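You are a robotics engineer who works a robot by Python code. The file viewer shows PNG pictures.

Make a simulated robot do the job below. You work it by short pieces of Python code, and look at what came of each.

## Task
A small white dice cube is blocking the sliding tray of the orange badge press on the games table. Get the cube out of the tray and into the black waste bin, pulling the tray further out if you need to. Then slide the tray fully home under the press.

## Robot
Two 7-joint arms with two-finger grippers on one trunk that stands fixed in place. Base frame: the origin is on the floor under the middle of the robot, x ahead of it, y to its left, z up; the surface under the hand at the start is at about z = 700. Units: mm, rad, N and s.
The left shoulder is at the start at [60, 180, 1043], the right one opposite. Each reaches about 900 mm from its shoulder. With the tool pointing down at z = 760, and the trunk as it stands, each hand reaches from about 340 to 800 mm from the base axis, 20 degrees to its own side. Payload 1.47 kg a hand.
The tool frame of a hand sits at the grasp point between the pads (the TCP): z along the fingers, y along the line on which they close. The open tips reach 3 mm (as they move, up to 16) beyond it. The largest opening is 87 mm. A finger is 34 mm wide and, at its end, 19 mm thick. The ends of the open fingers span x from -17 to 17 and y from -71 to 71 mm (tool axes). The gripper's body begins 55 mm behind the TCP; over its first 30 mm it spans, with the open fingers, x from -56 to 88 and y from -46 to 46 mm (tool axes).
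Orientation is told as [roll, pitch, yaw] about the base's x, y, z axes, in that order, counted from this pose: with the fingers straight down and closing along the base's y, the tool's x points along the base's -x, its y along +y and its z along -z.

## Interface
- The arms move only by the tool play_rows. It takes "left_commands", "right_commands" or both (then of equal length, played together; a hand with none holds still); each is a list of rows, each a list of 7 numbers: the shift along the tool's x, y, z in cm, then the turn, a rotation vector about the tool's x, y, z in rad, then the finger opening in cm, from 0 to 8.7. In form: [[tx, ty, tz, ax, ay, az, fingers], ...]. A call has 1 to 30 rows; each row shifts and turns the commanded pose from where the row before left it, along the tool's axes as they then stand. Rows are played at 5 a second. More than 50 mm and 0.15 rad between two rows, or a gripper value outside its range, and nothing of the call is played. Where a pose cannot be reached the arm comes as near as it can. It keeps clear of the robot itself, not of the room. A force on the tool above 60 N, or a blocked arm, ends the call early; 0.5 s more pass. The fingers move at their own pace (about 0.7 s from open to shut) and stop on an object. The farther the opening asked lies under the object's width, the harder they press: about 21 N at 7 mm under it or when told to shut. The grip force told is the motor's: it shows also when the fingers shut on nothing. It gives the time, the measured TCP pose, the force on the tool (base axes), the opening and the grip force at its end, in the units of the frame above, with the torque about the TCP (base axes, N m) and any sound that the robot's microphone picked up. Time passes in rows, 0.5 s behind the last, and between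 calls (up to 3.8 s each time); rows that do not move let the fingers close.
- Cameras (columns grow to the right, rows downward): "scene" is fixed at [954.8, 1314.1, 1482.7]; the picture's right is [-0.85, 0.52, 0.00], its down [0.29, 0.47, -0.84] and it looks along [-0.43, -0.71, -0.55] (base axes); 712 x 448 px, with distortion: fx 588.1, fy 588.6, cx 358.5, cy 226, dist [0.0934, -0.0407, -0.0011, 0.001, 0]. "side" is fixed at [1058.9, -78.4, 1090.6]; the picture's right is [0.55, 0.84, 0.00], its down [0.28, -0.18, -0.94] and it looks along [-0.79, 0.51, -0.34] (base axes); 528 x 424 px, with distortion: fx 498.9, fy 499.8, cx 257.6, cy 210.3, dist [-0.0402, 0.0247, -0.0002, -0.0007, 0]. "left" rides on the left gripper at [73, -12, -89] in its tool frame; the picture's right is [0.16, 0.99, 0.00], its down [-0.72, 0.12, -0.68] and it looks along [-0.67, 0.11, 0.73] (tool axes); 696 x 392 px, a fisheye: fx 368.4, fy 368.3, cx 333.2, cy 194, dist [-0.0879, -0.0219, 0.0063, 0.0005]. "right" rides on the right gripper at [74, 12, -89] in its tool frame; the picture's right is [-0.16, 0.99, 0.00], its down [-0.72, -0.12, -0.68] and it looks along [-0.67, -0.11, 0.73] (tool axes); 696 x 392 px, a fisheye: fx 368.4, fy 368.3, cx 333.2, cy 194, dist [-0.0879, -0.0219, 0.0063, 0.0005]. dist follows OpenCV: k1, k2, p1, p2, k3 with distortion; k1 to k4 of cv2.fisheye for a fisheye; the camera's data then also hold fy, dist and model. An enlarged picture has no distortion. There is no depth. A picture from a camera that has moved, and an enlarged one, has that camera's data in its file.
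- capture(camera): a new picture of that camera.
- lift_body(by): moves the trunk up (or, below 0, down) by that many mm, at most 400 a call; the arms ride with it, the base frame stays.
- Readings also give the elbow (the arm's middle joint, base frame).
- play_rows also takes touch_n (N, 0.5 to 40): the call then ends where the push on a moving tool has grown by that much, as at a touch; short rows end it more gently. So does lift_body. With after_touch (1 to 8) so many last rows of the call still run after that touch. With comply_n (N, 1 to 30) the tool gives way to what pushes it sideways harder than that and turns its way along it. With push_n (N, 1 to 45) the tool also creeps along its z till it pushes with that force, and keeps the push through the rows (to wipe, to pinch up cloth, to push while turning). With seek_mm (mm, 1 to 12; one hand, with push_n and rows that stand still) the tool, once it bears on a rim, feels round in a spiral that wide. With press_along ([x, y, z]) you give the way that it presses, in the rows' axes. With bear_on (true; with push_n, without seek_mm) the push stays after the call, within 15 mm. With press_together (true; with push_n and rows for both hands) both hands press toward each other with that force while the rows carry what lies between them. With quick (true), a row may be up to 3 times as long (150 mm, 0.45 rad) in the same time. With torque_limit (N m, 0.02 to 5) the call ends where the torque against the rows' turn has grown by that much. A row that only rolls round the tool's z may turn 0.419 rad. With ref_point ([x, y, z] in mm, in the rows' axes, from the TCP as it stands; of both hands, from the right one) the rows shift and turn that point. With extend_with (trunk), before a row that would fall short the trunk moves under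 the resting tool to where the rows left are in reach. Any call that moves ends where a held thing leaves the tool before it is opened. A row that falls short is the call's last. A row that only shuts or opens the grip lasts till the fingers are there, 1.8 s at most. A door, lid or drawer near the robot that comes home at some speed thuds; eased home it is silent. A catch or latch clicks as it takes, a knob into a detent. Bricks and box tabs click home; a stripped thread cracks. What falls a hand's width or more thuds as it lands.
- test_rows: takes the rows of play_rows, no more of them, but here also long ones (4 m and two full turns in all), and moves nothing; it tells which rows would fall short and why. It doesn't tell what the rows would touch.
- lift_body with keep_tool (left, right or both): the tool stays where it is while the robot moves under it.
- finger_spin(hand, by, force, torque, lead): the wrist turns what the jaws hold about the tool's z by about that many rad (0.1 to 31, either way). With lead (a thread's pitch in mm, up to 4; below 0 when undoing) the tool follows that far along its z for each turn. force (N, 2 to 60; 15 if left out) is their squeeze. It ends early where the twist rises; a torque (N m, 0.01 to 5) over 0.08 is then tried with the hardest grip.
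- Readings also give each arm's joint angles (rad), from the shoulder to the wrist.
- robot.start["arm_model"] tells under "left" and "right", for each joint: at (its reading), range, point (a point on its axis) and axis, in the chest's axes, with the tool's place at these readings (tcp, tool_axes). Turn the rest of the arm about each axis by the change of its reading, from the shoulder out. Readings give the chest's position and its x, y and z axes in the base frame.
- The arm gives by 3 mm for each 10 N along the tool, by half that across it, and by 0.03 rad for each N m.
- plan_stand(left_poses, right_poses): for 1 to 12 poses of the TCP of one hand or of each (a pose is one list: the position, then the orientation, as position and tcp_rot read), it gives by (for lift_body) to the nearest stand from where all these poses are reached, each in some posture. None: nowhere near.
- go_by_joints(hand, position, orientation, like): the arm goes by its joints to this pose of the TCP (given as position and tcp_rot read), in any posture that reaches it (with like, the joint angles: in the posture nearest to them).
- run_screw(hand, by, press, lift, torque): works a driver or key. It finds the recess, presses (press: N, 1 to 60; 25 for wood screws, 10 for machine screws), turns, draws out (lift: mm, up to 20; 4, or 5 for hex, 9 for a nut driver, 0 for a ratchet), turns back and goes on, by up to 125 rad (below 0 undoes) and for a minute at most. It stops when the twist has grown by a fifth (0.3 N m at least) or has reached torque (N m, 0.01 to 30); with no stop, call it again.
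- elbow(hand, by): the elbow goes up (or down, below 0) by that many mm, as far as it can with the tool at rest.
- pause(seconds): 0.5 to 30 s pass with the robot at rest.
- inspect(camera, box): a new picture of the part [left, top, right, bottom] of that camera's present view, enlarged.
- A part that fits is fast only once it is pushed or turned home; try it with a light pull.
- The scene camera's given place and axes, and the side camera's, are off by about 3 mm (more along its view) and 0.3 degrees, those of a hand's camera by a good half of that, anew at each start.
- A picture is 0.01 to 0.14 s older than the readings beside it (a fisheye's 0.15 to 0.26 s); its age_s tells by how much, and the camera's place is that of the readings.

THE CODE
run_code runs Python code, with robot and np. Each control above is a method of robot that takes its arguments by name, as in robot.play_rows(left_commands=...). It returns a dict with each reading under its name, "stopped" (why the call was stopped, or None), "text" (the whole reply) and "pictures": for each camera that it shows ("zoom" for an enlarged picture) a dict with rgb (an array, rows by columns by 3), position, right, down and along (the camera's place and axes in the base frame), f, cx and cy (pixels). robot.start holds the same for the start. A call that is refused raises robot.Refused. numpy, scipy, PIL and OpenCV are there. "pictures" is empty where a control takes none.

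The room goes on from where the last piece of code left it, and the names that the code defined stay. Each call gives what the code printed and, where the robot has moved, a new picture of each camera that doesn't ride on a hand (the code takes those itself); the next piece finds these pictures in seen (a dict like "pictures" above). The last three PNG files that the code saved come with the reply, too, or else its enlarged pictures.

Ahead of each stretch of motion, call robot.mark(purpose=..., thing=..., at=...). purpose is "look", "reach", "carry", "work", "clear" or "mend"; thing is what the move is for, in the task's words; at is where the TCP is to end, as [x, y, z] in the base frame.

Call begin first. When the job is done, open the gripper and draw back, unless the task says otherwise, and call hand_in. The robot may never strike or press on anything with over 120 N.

Request:
begin()

```text
The code runs in /workdir/runs/start0.
clock: 0.0
left_position: [353.3, 501.7, 947.1]
left_tcp_rot: [0.0, 0.0, -0.001]
left_wrist_force: [-0.1, 0.1, -0.1]
left_ft_torque: [0.01, 0.01, 0.05]
left_opening: 86.6
left_grasp_force: 0.0
left_joint angles: [0.654, 0.162, -0.098, 1.986, -0.342, 0.78, -0.531]
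left_elbow: [136.3, 358.4, 1353.0]
right_position: [557.9, 67.1, 986.3]
right_tcp_rot: [0.001, 0.0, 0.0]
right_wrist_force: [-0.1, -0.5, 0.6]
right_ft_torque: [0.0, 0.0, 0.02]
right_opening: 86.9
right_grasp_force: 0.1
right_joint angles: [-0.623, 0.806, -0.176, 1.459, -0.208, 1.061, 0.607]
right_elbow: [301.0, -106.8, 1308.9]
trunk travel left (down, up): [-42.0, 188.0]
chest position: [29.3, -0.1, 1043.1]
chest axes: [[1.0, 0.0, 0.0], [0.0, 1.0, 0.0], [0.0, 0.0, 1.0]]
at 0 s; pictures: scene, side
```

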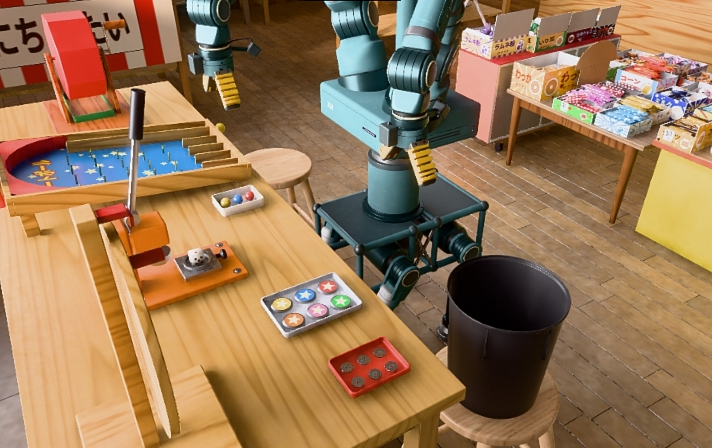

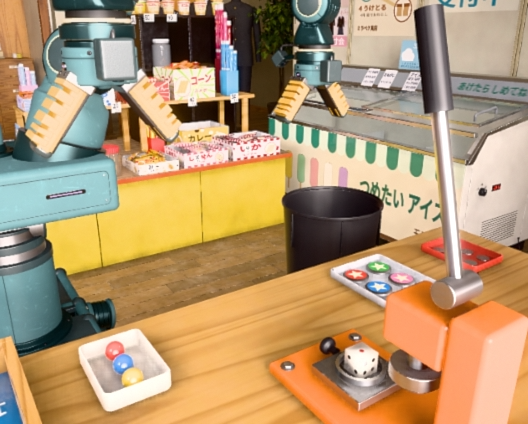

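```python
import cv2, json
from PIL import Image
print(robot.start.keys())
print({k:(v if k!='rgb' else v.shape) for k,v in robot.start['pictures']['scene'].items()})
a=robot.inspect(camera='scene',box=[130,200,260,310]); Z1=a['pictures']['zoom']
b=robot.inspect(camera='side',box=[290,310,450,424]); Z2=b['pictures']['zoom']
print({k:(v if k!='rgb' else v.shape) for k,v in Z1.items()})
print({k:(v if k!='rgb' else v.shape) for k,v in Z2.items()})
Image.fromarray(Z1['rgb']).save('z1.png');Image.fromarray(Z2['rgb']).save('z2.png')
print(robot.start['arm_model'])
```

```text
dict_keys(['stopped', 'text', 'clock', 'left_position', 'left_tcp_rot', 'left_wrist_force', 'left_ft_torque', 'left_opening', 'left_grasp_force', 'left_joint angles', 'left_elbow', 'right_position', 'right_tcp_rot', 'right_wrist_force', 'right_ft_torque', 'right_opening', 'right_grasp_force', 'right_joint angles', 'right_elbow', 'trunk travel left (down, up)', 'chest position', 'chest axes', 'pictures', 'arm_model'])
{'position': array([ 954.8, 1314.1, 1482.7]), 'right': array([-0.8546,  0.5194,  0.    ]), 'down': array([ 0.2851,  0.4691, -0.8359]), 'along': array([-0.4341, -0.7143, -0.549 ]), 'f': 588.1, 'cx': 358.5, 'cy': 226.0, 'fy': 588.6, 'dist': array([ 0.0934, -0.0407, -0.0011,  0.001 ,  0.    ]), 'model': 'radial', 'age_s': 0.107, 'rgb': (448, 712, 3)}
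{'position': array([ 954.8, 1314.1, 1482.7]), 'right': array([-0.8546,  0.5194,  0.    ]), 'down': array([ 0.2851,  0.4691, -0.8359]), 'along': array([-0.4341, -0.7143, -0.549 ]), 'f': 2410.3, 'cx': 1019.8, 'cy': 106.1, 'age_s': 0.107, 'rgb': (449, 712, 3)}
{'position': array([1058.9,  -78.4, 1090.6]), 'right': array([0.5463, 0.8376, 0.    ]), 'down': array([ 0.2825, -0.1843, -0.9414]), 'along': array([-0.7885,  0.5142, -0.3373]), 'f': 1623.1, 'cx': -105.7, 'cy': -295.5, 'age_s': 0.097, 'rgb': (425, 528, 3)}
{'left': {'at': [0.6545, 0.16284, -0.09756, 1.98618, -0.34208, 0.77999, -0.53006], 'range': [[-2.25147, 2.25147], [-1.46608, 2.05949], [-2.56563, 2.56563], [0.03491, 2.56563], [-2.86234, 2.86234], [-2.00713, 2.00713], [-3.00197, 3.00197]], 'point': [[30.0, 122.9, -155.6], [30.0, 179.7, 0.0], [44.1, 226.8, 97.5], [103.8, 358.3, 310.7], [184.4, 420.1, 259.2], [323.0, 501.4, 96.7], [323.0, 501.4, 26.7]], 'axis': [[0.0, 0.3429, 0.9394], [-0.6087, 0.7453, -0.2721], [-0.1287, -0.4311, -0.8931], [-0.682, 0.6922, -0.2359], [-0.6068, -0.3556, 0.7109], [-0.5056, 0.8628, 0.0001], [0.0, -0.0001, 1.0]], 'slides': [False, False, False, False, False, False, False], 'tcp': [323.0, 501.4, -95.7], 'tool_axes': [[-1.0, 0.0001, 0.0], [0.0001, 1.0, 0.0001], [0.0, 0.0001, -1.0]]}, 'right': {'at': [-0.62326, 0.80617, -0.17575, 1.45979, -0.20717, 1.06064, 0.6079], 'range': [[-2.25147, 2.25147], [-1.46608, 2.05949], [-2.56563, 2.56563], [0.03491, 2.56563], [-2.86234, 2.86234], [-2.00713, 2.00713], [-3.00197, 3.00197]], 'point': [[30.0, -122.9, -155.6], [30.0, -179.7, 0.0], [94.0, -162.4, 86.8], [267.9, -103.9, 267.5], [364.1, -46.4, 247.1], [527.7, 67.5, 135.5], [527.7, 67.5, 65.5]], 'axis': [[0.0, 0.3429, -0.9394], [-0.5837, 0.7628, 0.2784], [0.586, 0.1583, 0.7947], [-0.4764, 0.8606, 0.1798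], [0.7164, 0.4985, -0.4882], [-0.5711, 0.8209, 0.0003], [0.0, 0.0003, -1.0]], 'slides': [False, False, False, False, False, False, False], 'tcp': [527.7, 67.6, -56.9], 'tool_axes': [[-1.0, 0.0, 0.0], [0.0, 1.0, 0.0003], [0.0, 0.0003, -1.0]]}}
at 0 s; pictures: z1.png, z2.png
```

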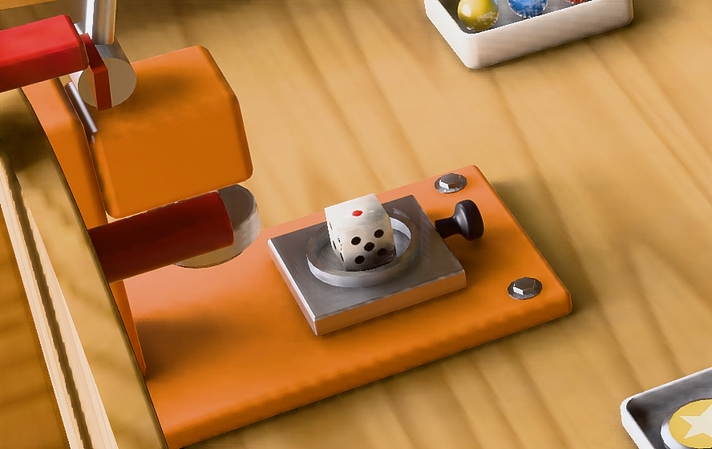

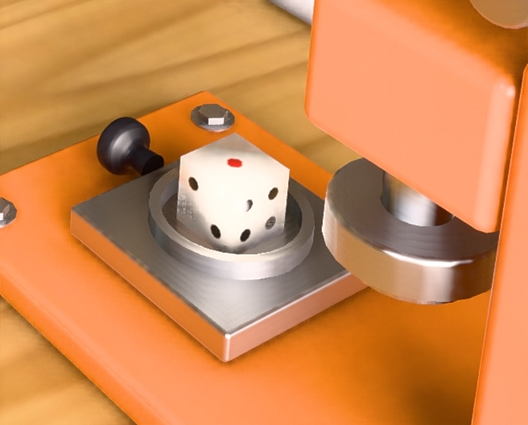

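```python
def ray(P,u,v):
    fx=P['f']; fy=P.get('fy',fx)
    K=np.array([[fx,0,P['cx']],[0,fy,P['cy']],[0,0,1.]])
    pt=np.array([[[u,v]]],float)
    if 'dist' in P and P.get('model')=='radial':
        x,y=cv2.undistortPoints(pt,K,np.array(P['dist'],float))[0,0]
    elif 'dist' in P:
        x,y=cv2.fisheye.undistortPoints(pt,K,np.array(P['dist'],float))[0,0]
    else:
        x,y=(u-P['cx'])/fx,(v-P['cy'])/fy
    d=x*np.array(P['right'])+y*np.array(P['down'])+np.array(P['along'])
    return np.array(P['position'],float),d/np.linalg.norm(d)
def proj(P,X):
    X=np.array(X,float)-np.array(P['position'])
    c=np.array([X@P['right'],X@P['down'],X@P['along']])
    fx=P['f']; fy=P.get('fy',fx)
    K=np.array([[fx,0,P['cx']],[0,fy,P['cy']],[0,0,1.]])
    if 'dist' in P and P.get('model')=='radial':
        return cv2.projectPoints(c[None],np.zeros(3),np.zeros(3),K,np.array(P['dist'],float))[0][0,0]
    elif 'dist' in P:
        return cv2.fisheye.projectPoints(c[None,None],np.zeros(3),np.zeros(3),K,np.array(P['dist'],float))[0][0,0]
    return np.array([fx*c[0]/c[2]+P['cx'],fy*c[1]/c[2]+P['cy']])
def tri(*obs):
    A=np.zeros((3,3));b=np.zeros(3);R=[]
    for P,u,v in obs:
        o,d=ray(P,u,v);M=np.eye(3)-np.outer(d,d);A+=M;b+=M@o;R.append((o,M))
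    X=np.linalg.solve(A,b)
    return X.round(1),[round(float(np.linalg.norm(M@(X-o))),1) for o,M in R]
def onz(P,u,v,z):
    o,d=ray(P,u,v);return (o+d*(z-o[2])/d[2]).round(1)
print('red pip',tri((Z1,357,212.5),(Z2,234,162.5)))
print('knob',tri((Z1,468,219),(Z2,123,145)))
print('bolt far y',tri((Z1,524,286),(Z2,213,114)))
print('bolt near y',tri((Z1,450,181),(Z2,0,210)))
print('tray corner',tri((Z1,267,240),(Z2,227,335)))
print('tray corner',tri((Z1,413,194),(Z2,71,208)))
S0=robot.start['pictures']['scene'];D0=robot.start['pictures']['side']
L=robot.capture(camera='left')['pictures']['left'];R=robot.capture(camera='right')['pictures']['right']
Image.fromarray(L['rgb']).save('l.png');Image.fromarray(R['rgb']).save('r.png')
Z3=robot.inspect(camera='scene',box=[20,70,320,330])['pictures']['zoom'];Image.fromarray(Z3['rgb']).save('z3.png')
```

```text
red pip (array([725.2, 277.3, 754.9]), [2.1, 2.1])
knob (array([668.7, 277.3, 729.3]), [2.3, 2.3])
bolt far y (array([660.3, 332.5, 717.7]), [2.1, 2.1])
bolt near y (array([661.5, 224.5, 718.3]), [3.4, 3.4])
tray corner (array([764.8, 238.4, 728.5]), [1.7, 1.7])
tray corner (array([685.7, 238.3, 727.9]), [2.6, 2.6])
at 0 s; pictures: l.png, r.png, z3.png
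```

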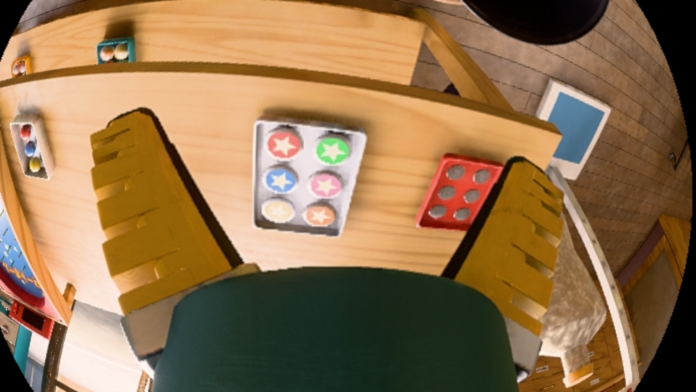

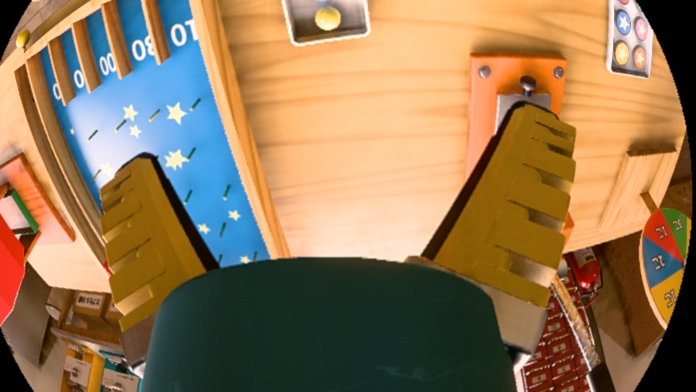

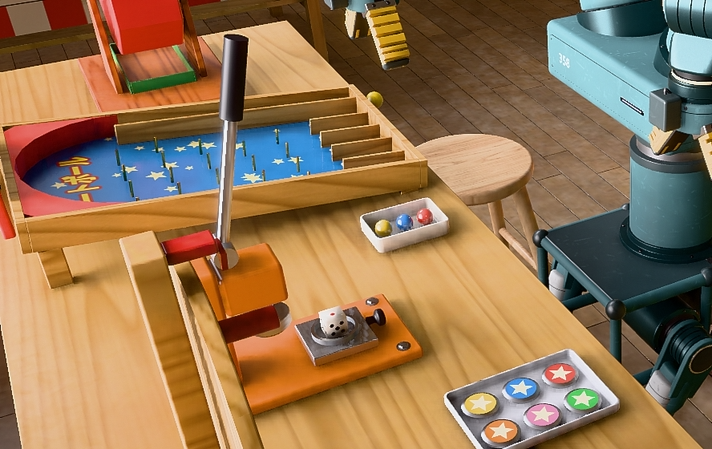

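```python
Z4=robot.inspect(camera='scene',box=[165,235,235,285])['pictures']['zoom'];Image.fromarray(Z4['rgb']).save('z4.png')
Z5=robot.inspect(camera='side',box=[310,330,400,410])['pictures']['zoom'];Image.fromarray(Z5['rgb']).save('z5.png')
Z6=robot.inspect(camera='side',box=[330,240,528,424])['pictures']['zoom'];Image.fromarray(Z6['rgb']).save('z6.png')
```

```text
at 0 s; pictures: z4.png, z5.png, z6.png
```

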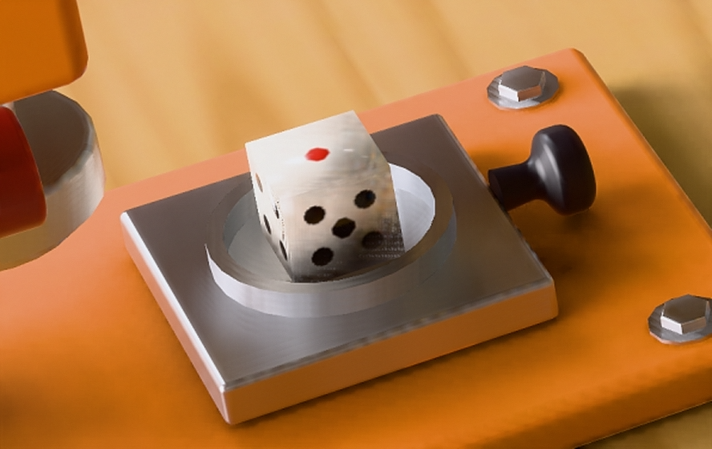

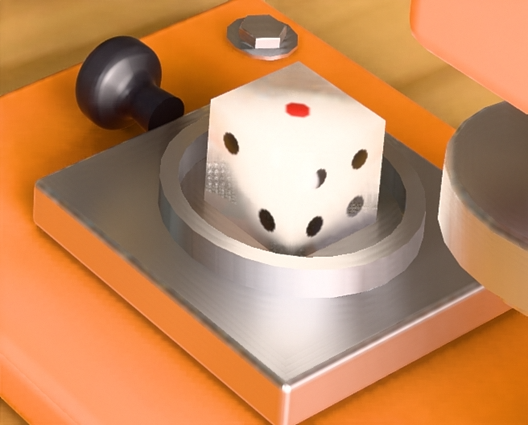

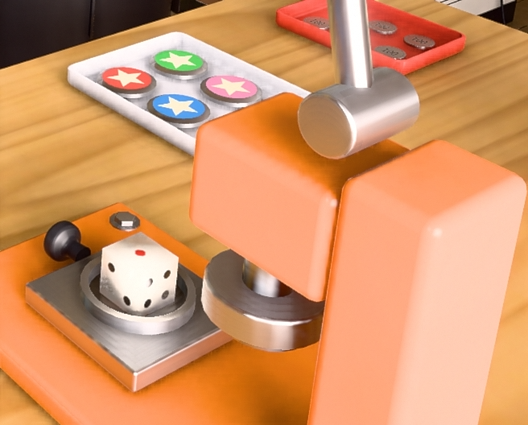

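```python
print('pip',tri((Z4,317,154),(Z5,297,110)))
for n,(u,v) in dict(a=(245,143),b=(353,110),c=(388,165),d=(279,200)).items(): print('cube scene',n,onz(Z4,u,v,755))
for n,(u,v) in dict(a=(210,99),b=(298,62),c=(385,121)).items(): print('cube side',n,onz(Z5,u,v,755))
print('cube b',tri((Z4,353,110),(Z5,210,99)))
print('cube c',tri((Z4,388,165),(Z5,298,62)))
print('cube d',tri((Z4,279,200),(Z5,385,121)))
for n,(u,v) in dict(a=(123,213),b=(440,114),c=(554,279),d=(224,387)).items(): print('tray scene',n,onz(Z4,u,v,728))
print('tray a',tri((Z4,123,213),(Z5,286,387)),'b',tri((Z4,440,114),(Z5,35,182)))
print('knob',tri((Z4,563,170),(Z5,118,82)))
for n,(u,v) in dict(a=(206,250),b=(454,205),c=(300,290)).items(): print('ring scene',n,onz(Z4,u,v,735))
for n,(u,v) in dict(a=(160,175),b=(425,205),c=(300,270)).items(): print('ring side',n,onz(Z5,u,v,735))
print('head top front -y',tri((Z1,200,45),(Z6,197,127)))
print('head top front +y',tri((Z1,237,97),(Z6,287,92)))
print('lever top',tri((Z3,236,37),(D0,429,6)))
print('lever grip bottom',tri((Z3,231,116),(D0,438,108)))
print('lever base',tri((Z3,222,246),(Z6,355,85)))
Z7=robot.inspect(camera='scene',box=[410,230,610,448])['pictures']['zoom'];Image.fromarray(Z7['rgb']).save('z7.png')
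Z8=robot.inspect(camera='side',box=[260,160,410,290])['pictures']['zoom'];Image.fromarray(Z8['rgb']).save('z8.png')
Z9=robot.inspect(camera='right',box=[440,30,620,170])['pictures']['zoom'];Image.fromarray(Z9['rgb']).save('z9.png')
```

```text
pip (array([725.2, 277.4, 754.8]), [2.1, 2.1])
cube scene a [736.3 262.6 755. ]
cube scene b [710.3 262.7 755. ]
cube scene c [710.6 288.5 755. ]
cube scene d [736.7 288.7 755. ]
cube side a [715.2 263.5 755. ]
cube side b [715.6 288.9 755. ]
cube side c [741.3 289.2 755. ]
cube b (array([712.2, 264.5, 754.7]), [2.0, 2.0])
cube c (array([712.5, 290.1, 754.7]), [2.1, 2.1])
cube d (array([738.5, 290.2, 754.7]), [1.9, 1.9])
tray scene a [762.1 236.4 728. ]
tray scene b [683.5 236.5 728. ]
tray scene c [683.3 314.8 728. ]
tray scene d [762.2 314.5 728. ]
tray a (array([764.2, 238.8, 728.2]), [2.2, 2.2]) b (array([685.7, 238.6, 727.7]), [2.4, 2.4])
knob (array([668.5, 277.6, 728.7]), [2.2, 2.2])
ring scene a [751.6 271.  735. ]
ring scene b [695.8 284.1 735. ]
ring scene c [737.7 297.5 735. ]
ring side a [709.4 255.8 735. ]
ring side b [748.1 296.4 735. ]
ring side c [748.8 259.1 735. ]
head top front -y (array([778.1, 248.4, 858.5]), [1.6, 1.6])
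head top front +y (array([776.8, 305. , 858.5]), [2.4, 2.4])
lever top (array([ 767.9,  278.9, 1113.2]), [1.9, 1.9])
lever grip bottom (array([ 789.1,  277.3, 1032.2]), [1.4, 1.4])
lever base (array([827.7, 279.6, 888.8]), [0.3, 0.3])
at 0 s; pictures: z7.png, z8.png, z9.png
```

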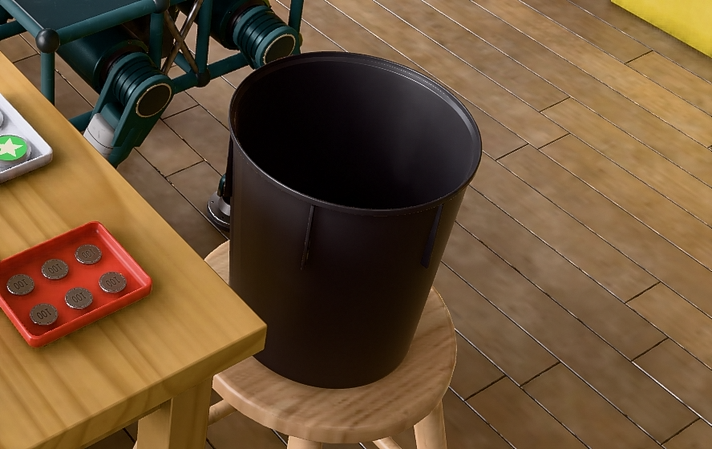

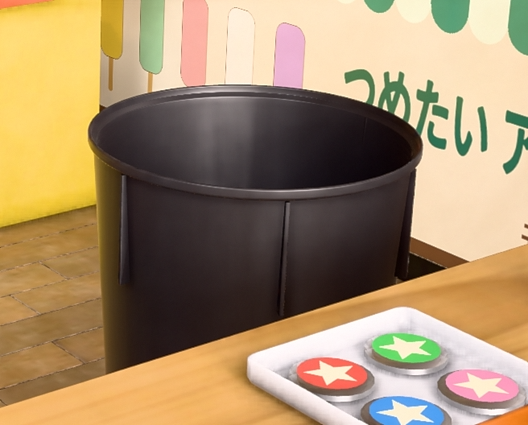

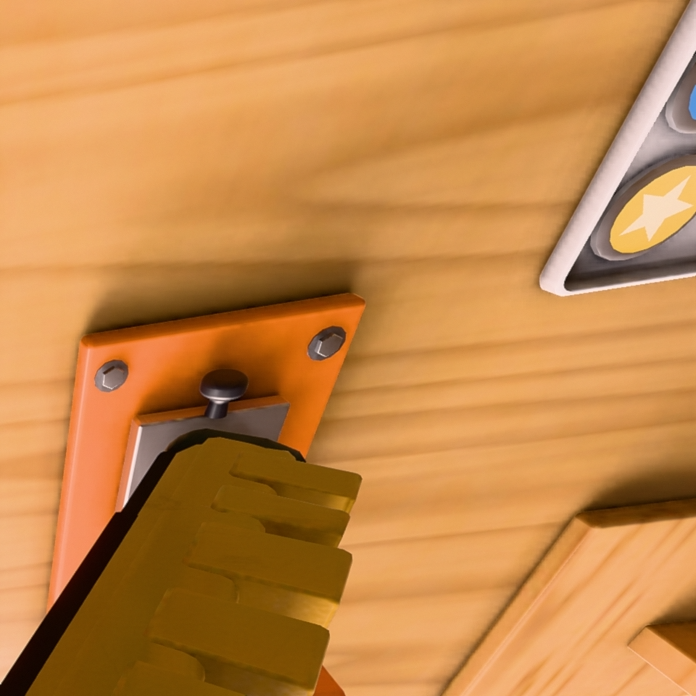

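```python
from scipy.optimize import least_squares
from scipy.spatial.transform import Rotation as Rot, Slerp
print('knob3',tri((Z4,563,170),(Z5,118,82),(Z9,224,385)))
print('bolt+y',tri((Z1,524,286),(Z2,213,114),(Z9,327,343)))
print('bolt-y',tri((Z1,450,181),(Z2,0,210),(Z9,111,376)))
print('tray b',tri((Z4,440,114),(Z5,35,182),(Z9,139,424)))
print('tray c',tri((Z4,554,279),(Z9,290,403)))
rim=[(Z7,230,115),(Z7,262,67),(Z7,325,52),(Z7,400,65),(Z7,460,103),(Z7,482,150),(Z7,455,196),(Z7,380,215),(Z7,300,198),(Z7,250,162),
(Z8,89,135),(Z8,140,97),(Z8,250,85),(Z8,350,97),(Z8,422,147),(Z8,380,182),(Z8,270,196),(Z8,150,178)]
def res(p):
    r=[]
    for P,u,v in rim:
        o,d=ray(P,u,v);X=o+d*(p[2]-o[2])/d[2];r.append(np.hypot(X[0]-p[0],X[1]-p[1])-p[3])
    return r
s=least_squares(res,[300,700,700,110]);print(s.x,np.round(s.fun,1))
for z in (420,440,460,480): print(z,onz(Z7,335,388,z), np.linalg.norm(onz(Z7,335,388,z)[:2]-s.x[:2]))
# upper die
for z in (750,755,760,765,770): print(z,onz(Z6,203,275,z),onz(Z6,270,322,z),onz(Z4,96,140,z),onz(Z4,55,92,z))
print('head bottom front -y', [onz(Z6,191,217,z) for z in (800,805,810,815)])
for pitch in (0,-0.3,-0.5,-0.7,0.3,0.5):
    print(pitch, robot.plan_stand(left_poses=[[725,277,748,0,pitch,0],[669,277,730,0,pitch,0],[755,277,730,0,pitch,0]])['text'])
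```

```text
knob3 (array([666.8, 279.3, 728.1]), [2.8, 2.8, 2.7])
bolt+y (array([658.1, 334. , 716.8]), [3.0, 2.9, 3.2])
bolt-y (array([658.9, 225. , 716.5]), [4.0, 4.2, 3.2])
tray b (array([683.9, 239.8, 726.6]), [3.0, 2.9, 2.6])
tray c (array([682.1, 317.7, 729.2]), [2.0, 2.0])
[217.10794861 677.20670381 713.7476252  121.90704891] [-3.6  1.9  4.6  4.1  1.4 -0.2 -1.  -1.4 -2.4 -4.7 -5.8 -7.4  0.1  5.1
  0.3  3.1  5.5  0.6]
420 [249.  743.4 420. ] 73.47554288211087
440 [262.3 754.2 440. ] 89.27647599667549
460 [275.6 764.9 460. ] 105.41078821312205
480 [288.9 775.7 480. ] 121.88120460627111
750 [752.9 294.5 750. ] [793.6 294.1 750. ] [764.6 235.8 750. ] [767.2 211.2 750. ]
755 [757.4 289.  755. ] [797.5 288.6 755. ] [765.9 243.2 755. ] [768.5 218.7 755. ]
760 [761.9 283.6 760. ] [801.4 283.1 760. ] [767.2 250.5 760. ] [769.7 226.2 760. ]
765 [766.4 278.1 765. ] [805.3 277.7 765. ] [768.4 257.9 765. ] [771.  233.8 765. ]
770 [770.9 272.6 770. ] [809.2 272.2 770. ] [769.7 265.3 770. ] [772.3 241.3 770. ]
head bottom front -y [array([765.7, 266.8, 800. ]), array([770.7, 260.8, 805. ]), array([775.8, 254.9, 810. ]), array([780.8, 248.9, 815. ])]
0 by: None
-0.3 by: 0.0
-0.5 by: 0.0
-0.7 by: 0.0
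0.3 by: None
0.5 by: None
at 0 s; pictures: scene, side
```

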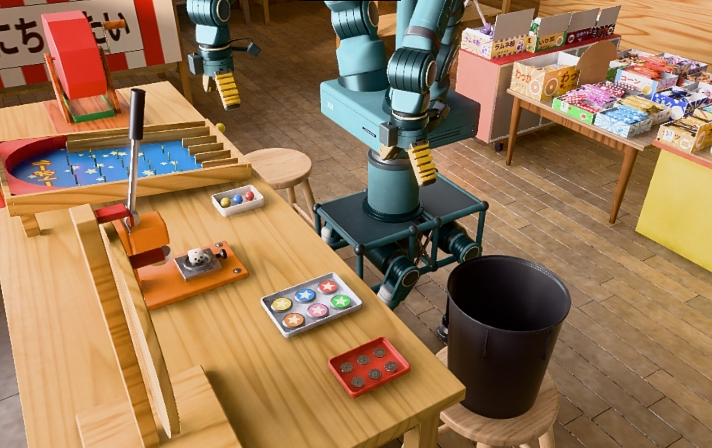

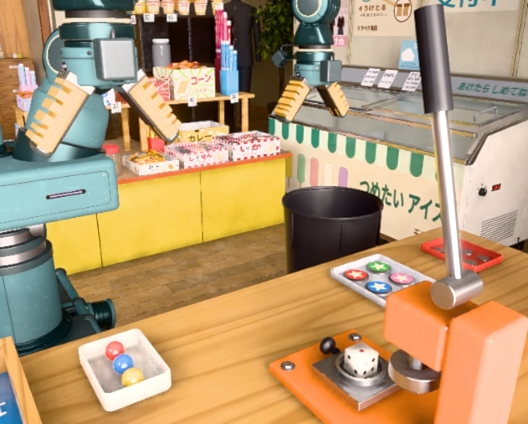

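```python
Za=robot.inspect(camera='scene',box=[150,0,300,120])['pictures']['zoom'];Image.fromarray(Za['rgb']).save('za.png')
Zb=robot.inspect(camera='side',box=[10,0,200,170])['pictures']['zoom'];Image.fromarray(Zb['rgb']).save('zb.png')
Zc=robot.inspect(camera='scene',box=[350,90,480,195])['pictures']['zoom'];Image.fromarray(Zc['rgb']).save('zc.png')
print(proj(Za,[557.9,67.1,986.3]),proj(Zb,[557.9,67.1,986.3]),proj(Zc,[353.3,501.7,947.1]))
def res(p):
    r=[];t=np.linspace(0,2*np.pi,1500)
    C=np.c_[p[0]+p[3]*np.cos(t),p[1]+p[3]*np.sin(t),np.full_like(t,p[2])]
    for P,u,v in rim:
        o,d=ray(P,u,v);W=C-o;r.append(np.min(np.linalg.norm(W-np.outer(W@d,d),axis=1)))
    return r
s=least_squares(res,[217,677,714,120],diff_step=1e-3);print(s.x,np.round(s.fun,1))
print([onz(L,u,v,s.x[2]) for u,v in [(465,2),(500,30),(545,44),(585,34),(608,4)]])
```

```text
[340.71028837 372.08092651] [273.86163305 353.16281969] [319.34189872 347.65272592]
[216.82461311 678.01929843 714.5068774  120.95470329] [1.9 2.2 3.  2.4 0.9 0.2 0.4 0.2 0.5 2.3 3.9 3.3 0.6 1.1 0.9 2.8 3.2 1.7]
[array([319. , 619.5, 714.5]), array([335.1, 663.7, 714.5]), array([329.6, 722.5, 714.5]), array([292.4, 775.3, 714.5]), array([233.1, 801.4, 714.5])]
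at 0 s; pictures: za.png, zb.png, zc.png
```

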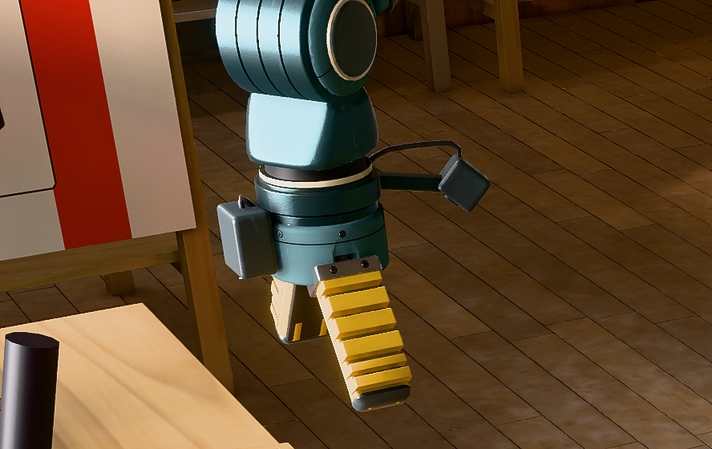

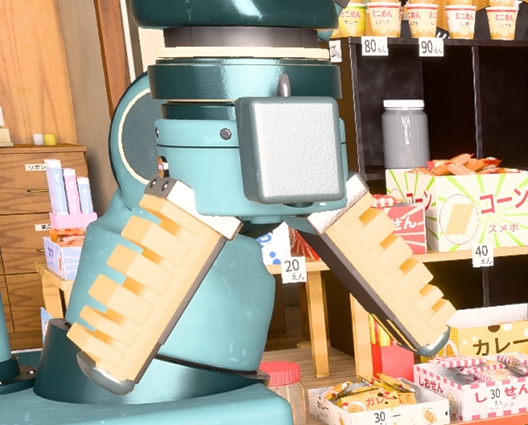

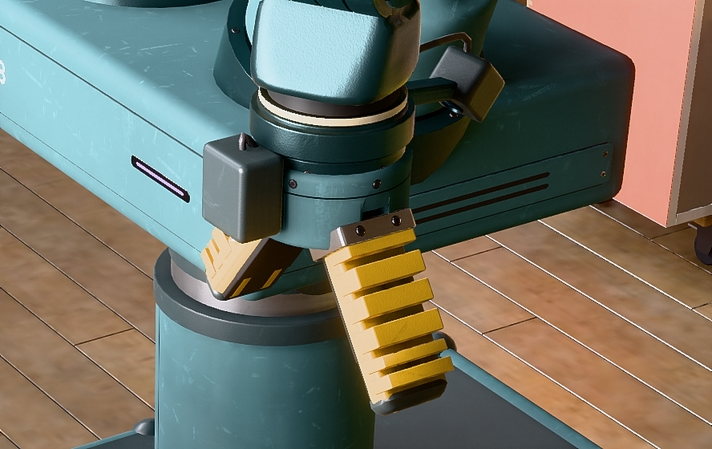

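```python
from scipy.interpolate import CubicSpline
R0=np.diag([-1.,1,-1])
def Rm(rpy): return Rot.from_euler('xyz',rpy).as_matrix()@R0
state=dict(robot.start)
def upd(r):
    for k,v in r.items():
        if k not in('pictures',): state[k]=v
    print({k:r.get(k) for k in ('stopped','clock','left_position','left_tcp_rot','left_wrist_force','left_ft_torque','left_opening','left_grasp_force','left_joint angles','left_elbow')})
    return r
def bez(C,t):
    C=[np.array(c,float) for c in C]
    while len(C)>1: C=[a+(b-a)*t for a,b in zip(C[:-1],C[1:])]
    return C[0]
def poses_to_rows(p,Rc,poses):
    rows=[]
    for q,Rq,g in poses:
        rows.append([*(Rc.T@(q-p)/10),*Rot.from_matrix(Rc.T@Rq).as_rotvec(),g]);p,Rc=q,Rq
    return [[float(x) for x in r] for r in rows]
def path(ctrl,rpy,g0,g1,n,p0=None,r0=None,rot_span=(0,1),g_span=(0,1),ease=0.7):
    p=np.array(state['left_position'] if p0 is None else p0,float);Rc=Rm(state['left_tcp_rot'] if r0 is None else r0)
    T=np.linspace(0,1,400);B=np.array([bez([p]+list(ctrl),t) for t in T]);S=np.r_[0,np.cumsum(np.linalg.norm(np.diff(B,axis=0),axis=1))]
    sl=Slerp([0,1],Rot.from_matrix([Rc,Rm(rpy)]));poses=[]
    for i in range(1,n+1):
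        u=i/n;s=(1-ease)*u+ease*(0.5-0.5*np.cos(np.pi*u))
        q=np.array([np.interp(s*S[-1],S,B[:,k]) for k in range(3)])
        a=np.clip((s-rot_span[0])/(rot_span[1]-rot_span[0]),0,1);b=np.clip((s-g_span[0])/(g_span[1]-g_span[0]),0,1)
        poses.append((q,sl(a).as_matrix(),g0+(g1-g0)*b))
    rows=poses_to_rows(p,Rc,poses);A=np.array(rows)
    print('max step',np.linalg.norm(A[:,:3],axis=1).max().round(2),np.linalg.norm(A[:,3:6],axis=1).max().round(3))
    return rows,poses
PG=-0.3
zt=Rm([0,PG,0])[:,2];G=np.array([721,278,756.]);pre=G-55*zt;print(pre)
rows,poses=path([[520,370,940],pre-110*zt,pre],[0,PG,0],8.66,5.0,18,g_span=(0.1,0.8),rot_span=(0,0.9))
print(np.array([p[0] for p in poses]).round())
print(robot.test_rows(left_commands=rows+[[0,0,5.5,0,0,0,5.0]])['text'])
```

```text
[704.74638863 278.         808.5435069 ]
max step 3.6 0.026
[[361. 495. 947.]
 [373. 486. 946.]
 [389. 474. 945.]
 [408. 460. 944.]
 [430. 443. 942.]
 [455. 425. 940.]
 [482. 405. 936.]
 [511. 386. 931.]
 [540. 366. 925.]
 [569. 347. 918.]
 [598. 329. 908.]
 [625. 313. 896.]
 [649. 300. 881.]
 [669. 290. 865.]
 [684. 283. 848.]
 [695. 280. 832.]
 [701. 278. 818.]
 [705. 278. 809.]]
every row is in reach
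at 0 s; pictures: scene, side
```

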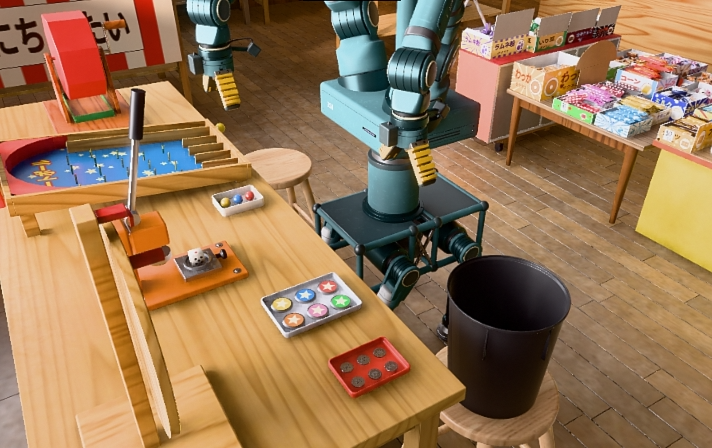

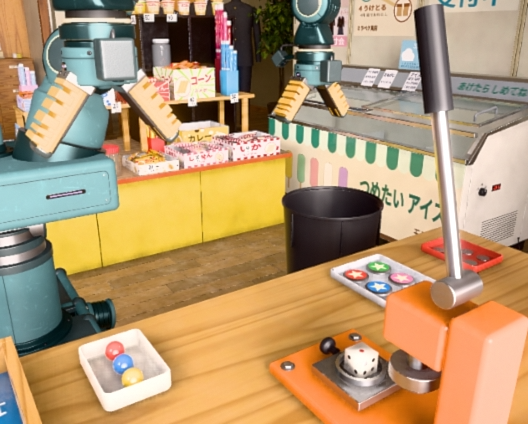

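```python
robot.mark(purpose='reach',thing='white dice cube',at=[float(x) for x in G])
r=upd(robot.play_rows(left_commands=rows))
L1=robot.capture(camera='left')['pictures']['left'];Image.fromarray(L1['rgb']).save('l.png')
u,v=proj(L1,[725,278,750]);print(u,v)
Zl=robot.inspect(camera='left',box=[int(u-110),max(0,int(v-120)),int(u+110),int(v+80)])['pictures']['zoom'];Image.fromarray(Zl['rgb']).save('zl.png')
Zs=robot.inspect(camera='side',box=[270,220,450,410])['pictures']['zoom'];Image.fromarray(Zs['rgb']).save('zs.png')
print(proj(Zl,[725,277.4,755]))
```

```text
{'stopped': None, 'clock': 4.0, 'left_position': [705.1, 277.5, 809.0], 'left_tcp_rot': [0.002, -0.296, 0.003], 'left_wrist_force': [-0.6, 0.4, 0.6], 'left_ft_torque': [0.03, 0.02, -0.03], 'left_opening': 51.4, 'left_grasp_force': 4.3, 'left_joint angles': [0.157, 0.96, -0.045, 1.323, -0.475, 0.543, 0.143], 'left_elbow': [375.5, 288.5, 1193.7]}
333.8468493728553 88.80186153846428
[345.27042109 423.3879233 ]
at 4 s; pictures: scene, side, l.png, zl.png, zs.png
```

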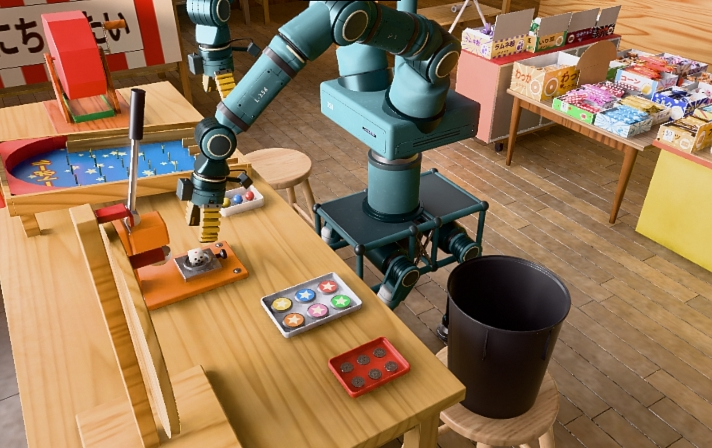

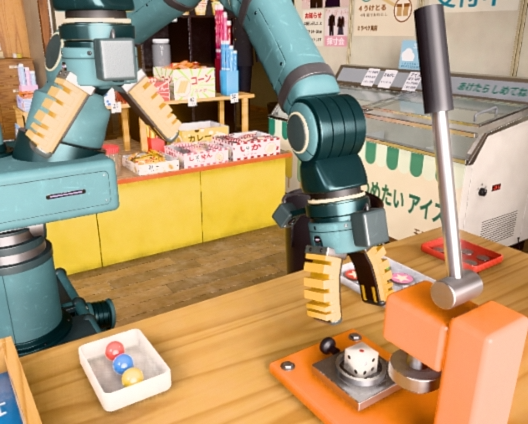

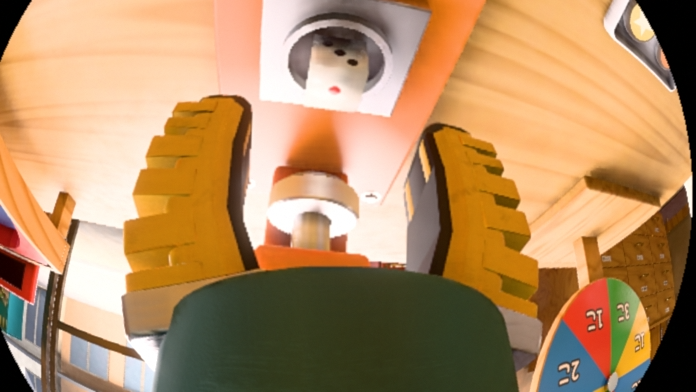

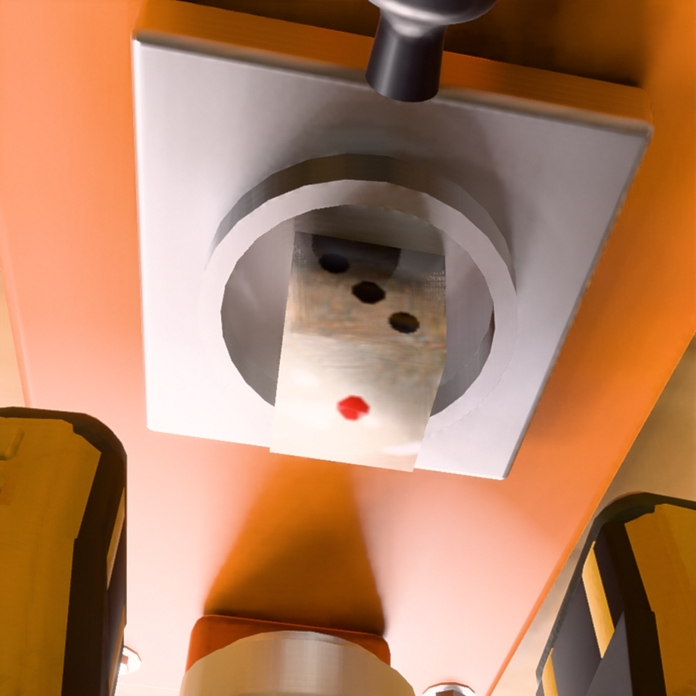

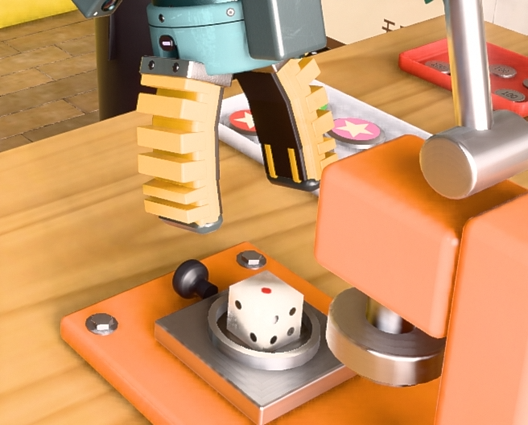

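```python
print('pip',tri((Z4,317,154),(Z5,297,110),(Zl,353,407)),onz(Zl,353,407,755),onz(Zl,353,407,753))
for z in (724,726,728):
    c=[onz(Zl,u,v,z) for u,v in [(135,38),(651,130),(506,478),(148,429)]];print(z,c,np.linalg.norm(c[0]-c[1]),np.linalg.norm(c[1]-c[2]))
for z in (751,753,755):
    c=[onz(Zl,u,v,z) for u,v in [(283,332),(446,350),(413,471),(270,451)]];print(z,c,np.linalg.norm(c[2]-c[3]))
for z in (732,734,736):
    c=[onz(Zl,u,v,z) for u,v in [(198,305),(517,325),(362,179)]];print(z,c)
Zc=robot.inspect(camera='scene',box=[150,195,260,290])['pictures']['zoom'];Image.fromarray(Zc['rgb']).save('zc.png')
Rc=Rm(state['left_tcp_rot']);p=np.array(state['left_position'])
for P,n in((Zc,'zc'),(Zs,'zs')):
    im=P['rgb'].copy()
    for x in(-17,17):
        for y in(-26,26):
            for z in (0,12):
                u,v=proj(P,p+Rc@np.array([x,y,z]));cv2.circle(im,(int(u),int(v)),2,(0,255,0) if z else (0,0,255),-1)
    Image.fromarray(im).save(n+'.png')
```

```text
pip (array([724.3, 277.9, 753.8]), [2.4, 2.2, 1.5]) [721.2 278.1 755. ] [723.1 278.3 753. ]
724 [array([687.8, 239.8, 724. ]), array([687. , 316.8, 724. ]), array([764.3, 317.6, 724. ]), array([765.1, 239.8, 724. ])] 77.00415573201228 77.30413960455154
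726 [array([686.7, 240.1, 726. ]), array([686. , 316.1, 726. ]), array([762.2, 316.9, 726. ]), array([763. , 240.2, 726. ])] 76.0032236158441 76.20419935935294
728 [array([685.7, 240.5, 728. ]), array([685. , 315.5, 728. ]), array([760.1, 316.2, 728. ]), array([761. , 240.5, 728. ])] 75.00326659552903 75.10326224605696
751 [array([712.1, 265.6, 751. ]), array([710.7, 290.8, 751. ]), array([737.9, 291.4, 751. ]), array([738. , 265.8, 751. ])] 25.600195311754913
753 [array([710.4, 265.6, 753. ]), array([709. , 290.4, 753. ]), array([735.8, 291. , 753. ]), array([735.9, 265.8, 753. ])] 25.200198411917302
755 [array([708.8, 265.6, 755. ]), array([707.3, 290. , 755. ]), array([733.7, 290.6, 755. ]), array([733.8, 265.8, 755. ])] 24.800201612083733
732 [array([725.2, 250.5, 732. ]), array([718.8, 305.5, 732. ]), array([697.6, 274.7, 732. ])]
734 [array([723.6, 250.7, 734. ]), array([717.2, 304.9, 734. ]), array([696.4, 274.5, 734. ])]
736 [array([721.9, 250.9, 736. ]), array([715.7, 304.4, 736. ]), array([695.1, 274.4, 736. ])]
at 4 s; pictures: zc.png, zs.png
```

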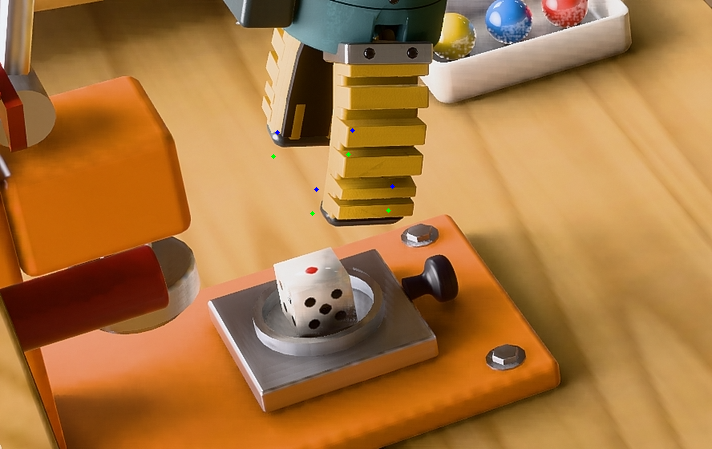

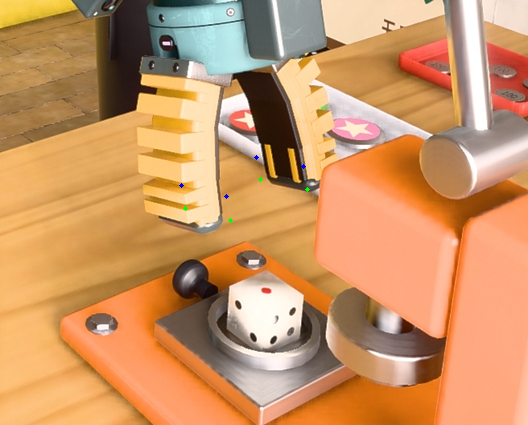

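```python
G=np.array([720.5,278.3,754.5])
robot.mark(purpose='reach',thing='white dice cube',at=[float(x) for x in G])
rows,poses=path([G],[0,PG,0],5.0,4.0,6)
rows+=[[0,0,0,0,0,0,1.6]]
r=upd(robot.play_rows(left_commands=rows));print(r['text'])
L1=robot.capture(camera='left')['pictures']['left'];Image.fromarray(L1['rgb']).save('l.png')
Zs=robot.inspect(camera='side',box=[290,260,450,410])['pictures']['zoom'];Image.fromarray(Zs['rgb']).save('zs.png')
Zc=robot.inspect(camera='scene',box=[150,195,260,290])['pictures']['zoom'];Image.fromarray(Zc['rgb']).save('zc.png')
```

```text
max step 1.27 0.001
{'stopped': None, 'clock': 6.7, 'left_position': [720.3, 278.9, 753.9], 'left_tcp_rot': [0.0, -0.305, -0.005], 'left_wrist_force': [0.5, -0.1, 2.6], 'left_ft_torque': [0.02, -0.01, -0.01], 'left_opening': 22.2, 'left_grasp_force': 17.3, 'left_joint angles': [0.188, 1.1, -0.044, 1.203, -0.473, 0.508, 0.119], 'left_elbow': [396.0, 286.0, 1145.1]}
clock: 6.7
left_position: [720.3, 278.9, 753.9]
left_tcp_rot: [0.0, -0.305, -0.005]
left_wrist_force: [0.5, -0.1, 2.6]
left_ft_torque: [0.02, -0.01, -0.01]
left_opening: 22.2
left_grasp_force: 17.3
left_joint angles: [0.188, 1.1, -0.044, 1.203, -0.473, 0.508, 0.119]
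left_elbow: [396.0, 286.0, 1145.1]
right_position: [557.7, 67.0, 986.4]
right_tcp_rot: [0.001, 0.0, 0.0]
right_wrist_force: [0.6, 0.3, -0.3]
right_ft_torque: [0.01, 0.0, 0.01]
right_opening: 86.9
right_grasp_force: 0.0
right_joint angles: [-0.623, 0.806, -0.176, 1.459, -0.208, 1.061, 0.607]
right_elbow: [297.6, -104.5, 1314.5]
left joints allow a turn about the tool's z of: [3.491, -3.665]
trunk travel left (down, up): [-42.0, 188.0]
chest position: [29.1, -0.2, 1043.1]
chest axes: [[1.0, 0.0, 0.0002], [0.0, 1.0, 0.0001], [-0.0002, -0.0001, 1.0]]
at 7 s; pictures: scene, side, l.png, zs.png, zc.png
```

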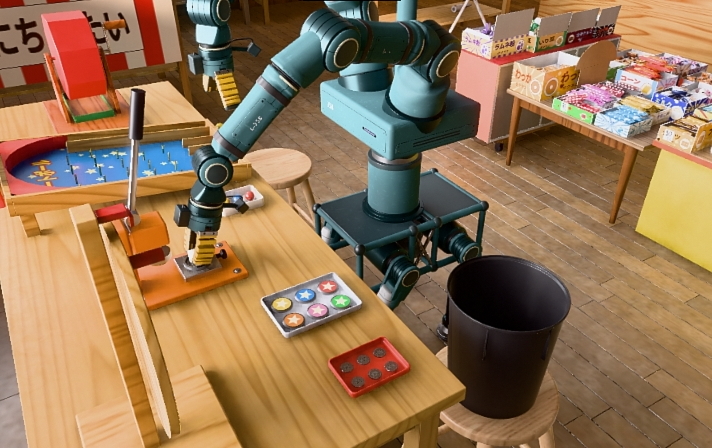

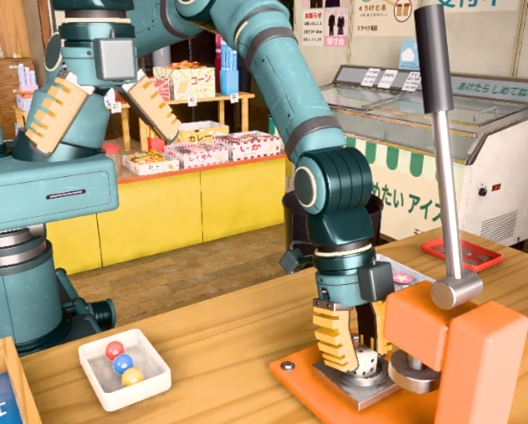

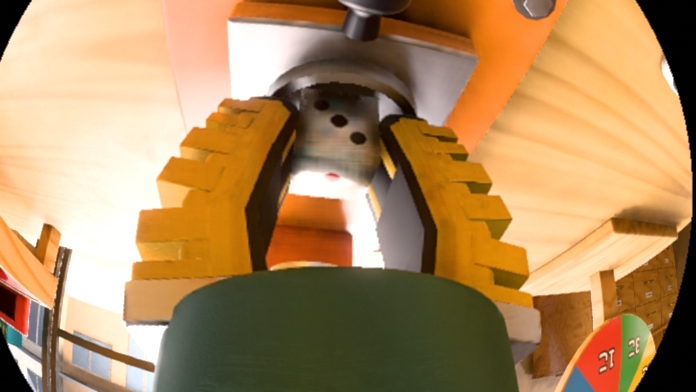

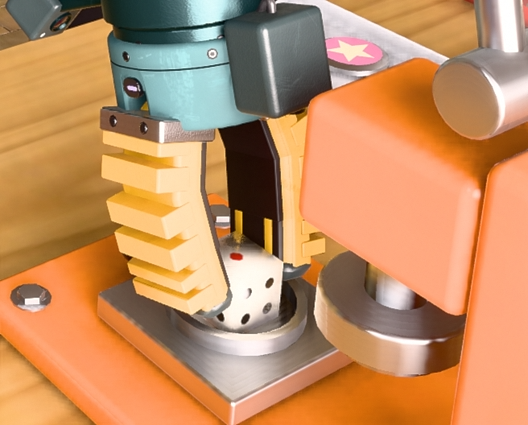

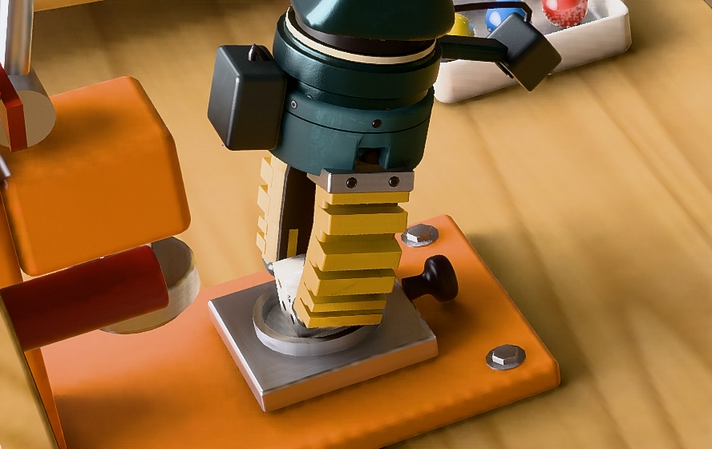

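```python
Rc=Rm(state['left_tcp_rot']);p=np.array(state['left_position'])
for uv in [(560,52),(535,91),(517,15)]:
    o,d=ray(Zc,*uv)
    for yy in (0,-12):
        t=(p[1]+yy-o[1])/d[1];print(uv,yy,(Rc.T@(o+t*d-p)).round())
print('table corner',onz(S0,466,388,700))
B=np.array([239,681,790.])
rows,poses=path([G+np.array([-30,0,150]),[560,430,880],[250,672,930],B],[0,0,0],1.6,1.6,24,rot_span=(0.2,0.9))
print(np.array([p[0] for p in poses]).round())
print(robot.test_rows(left_commands=rows+[[0,0,5,0,0,0,1.6]]*5)['text'])
```

```text
(560, 52) 0 [  94.   -1. -110.]
(560, 52) -12 [ 100.  -13. -104.]
(535, 91) 0 [ 85.  -1. -90.]
(535, 91) -12 [ 91. -13. -84.]
(517, 15) 0 [  69.   -1. -128.]
(517, 15) -12 [  75.  -13. -122.]
table corner [440.1 818.2 700. ]
max step 4.19 0.025
[[718. 279. 765.]
 [714. 281. 779.]
 [706. 285. 797.]
 [695. 293. 816.]
 [678. 306. 833.]
 [658. 324. 848.]
 [634. 345. 860.]
 [608. 368. 869.]
 [579. 393. 876.]
 [550. 420. 881.]
 [519. 447. 884.]
 [487. 474. 886.]
 [456. 502. 887.]
 [424. 529. 886.]
 [394. 554. 883.]
 [364. 579. 879.]
 [337. 602. 874.]
 [311. 623. 866.]
 [289. 641. 857.]
 [269. 657. 845.]
 [255. 668. 830.]
 [245. 676. 815.]
 [241. 680. 801.]
 [239. 681. 790.]]
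every row is in reach
at 7 s; pictures: scene, side
```

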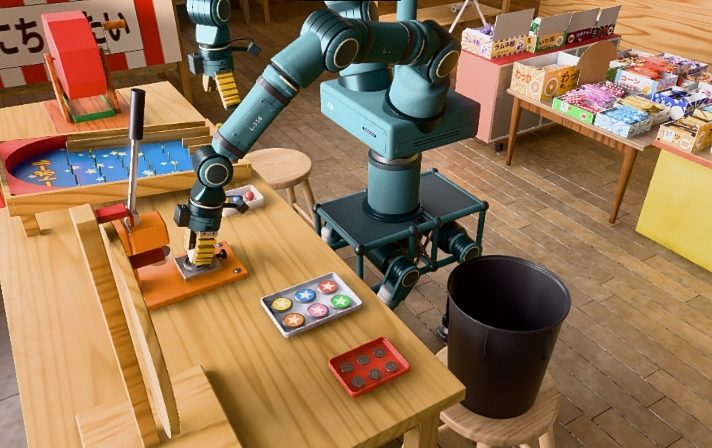

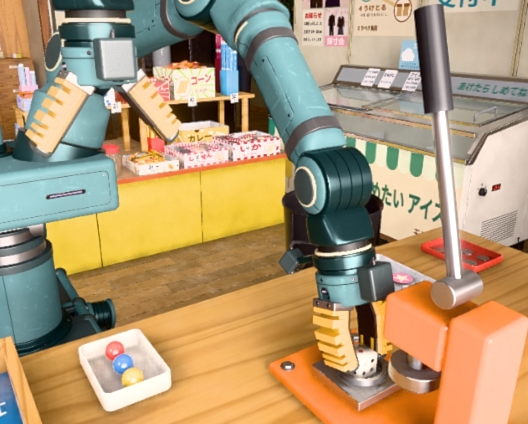

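```python
robot.mark(purpose='carry',thing='white dice cube',at=[239,681,550])
B=np.array([239,681,770.])
rows,poses=path([G+np.array([-28,0,130]),[560,430,850],[245,676,900],B],[0,0,0],1.6,1.6,24,rot_span=(0.2,0.9),ease=0.8)
r=upd(robot.play_rows(left_commands=rows))
L2=robot.capture(camera='left')['pictures']['left'];Image.fromarray(L2['rgb']).save('l.png')
Zs=robot.inspect(camera='side',box=[250,90,420,260])['pictures']['zoom'];Image.fromarray(Zs['rgb']).save('zs.png')
Zc=robot.inspect(camera='scene',box=[410,140,610,350])['pictures']['zoom'];Image.fromarray(Zc['rgb']).save('zc.png')
```

```text
max step 4.26 0.026
{'stopped': None, 'clock': 11.9, 'left_position': [239.9, 681.0, 769.2], 'left_tcp_rot': [0.0, -0.002, -0.001], 'left_wrist_force': [0.2, 0.7, -0.2], 'left_ft_torque': [-0.01, -0.01, 0.0], 'left_opening': 22.0, 'left_grasp_force': 16.4, 'left_joint angles': [1.276, 0.623, 0.068, 1.618, -0.283, 0.588, -1.016], 'left_elbow': [132.1, 492.9, 1220.4]}
at 12 s; pictures: scene, side, l.png, zs.png, zc.png
```

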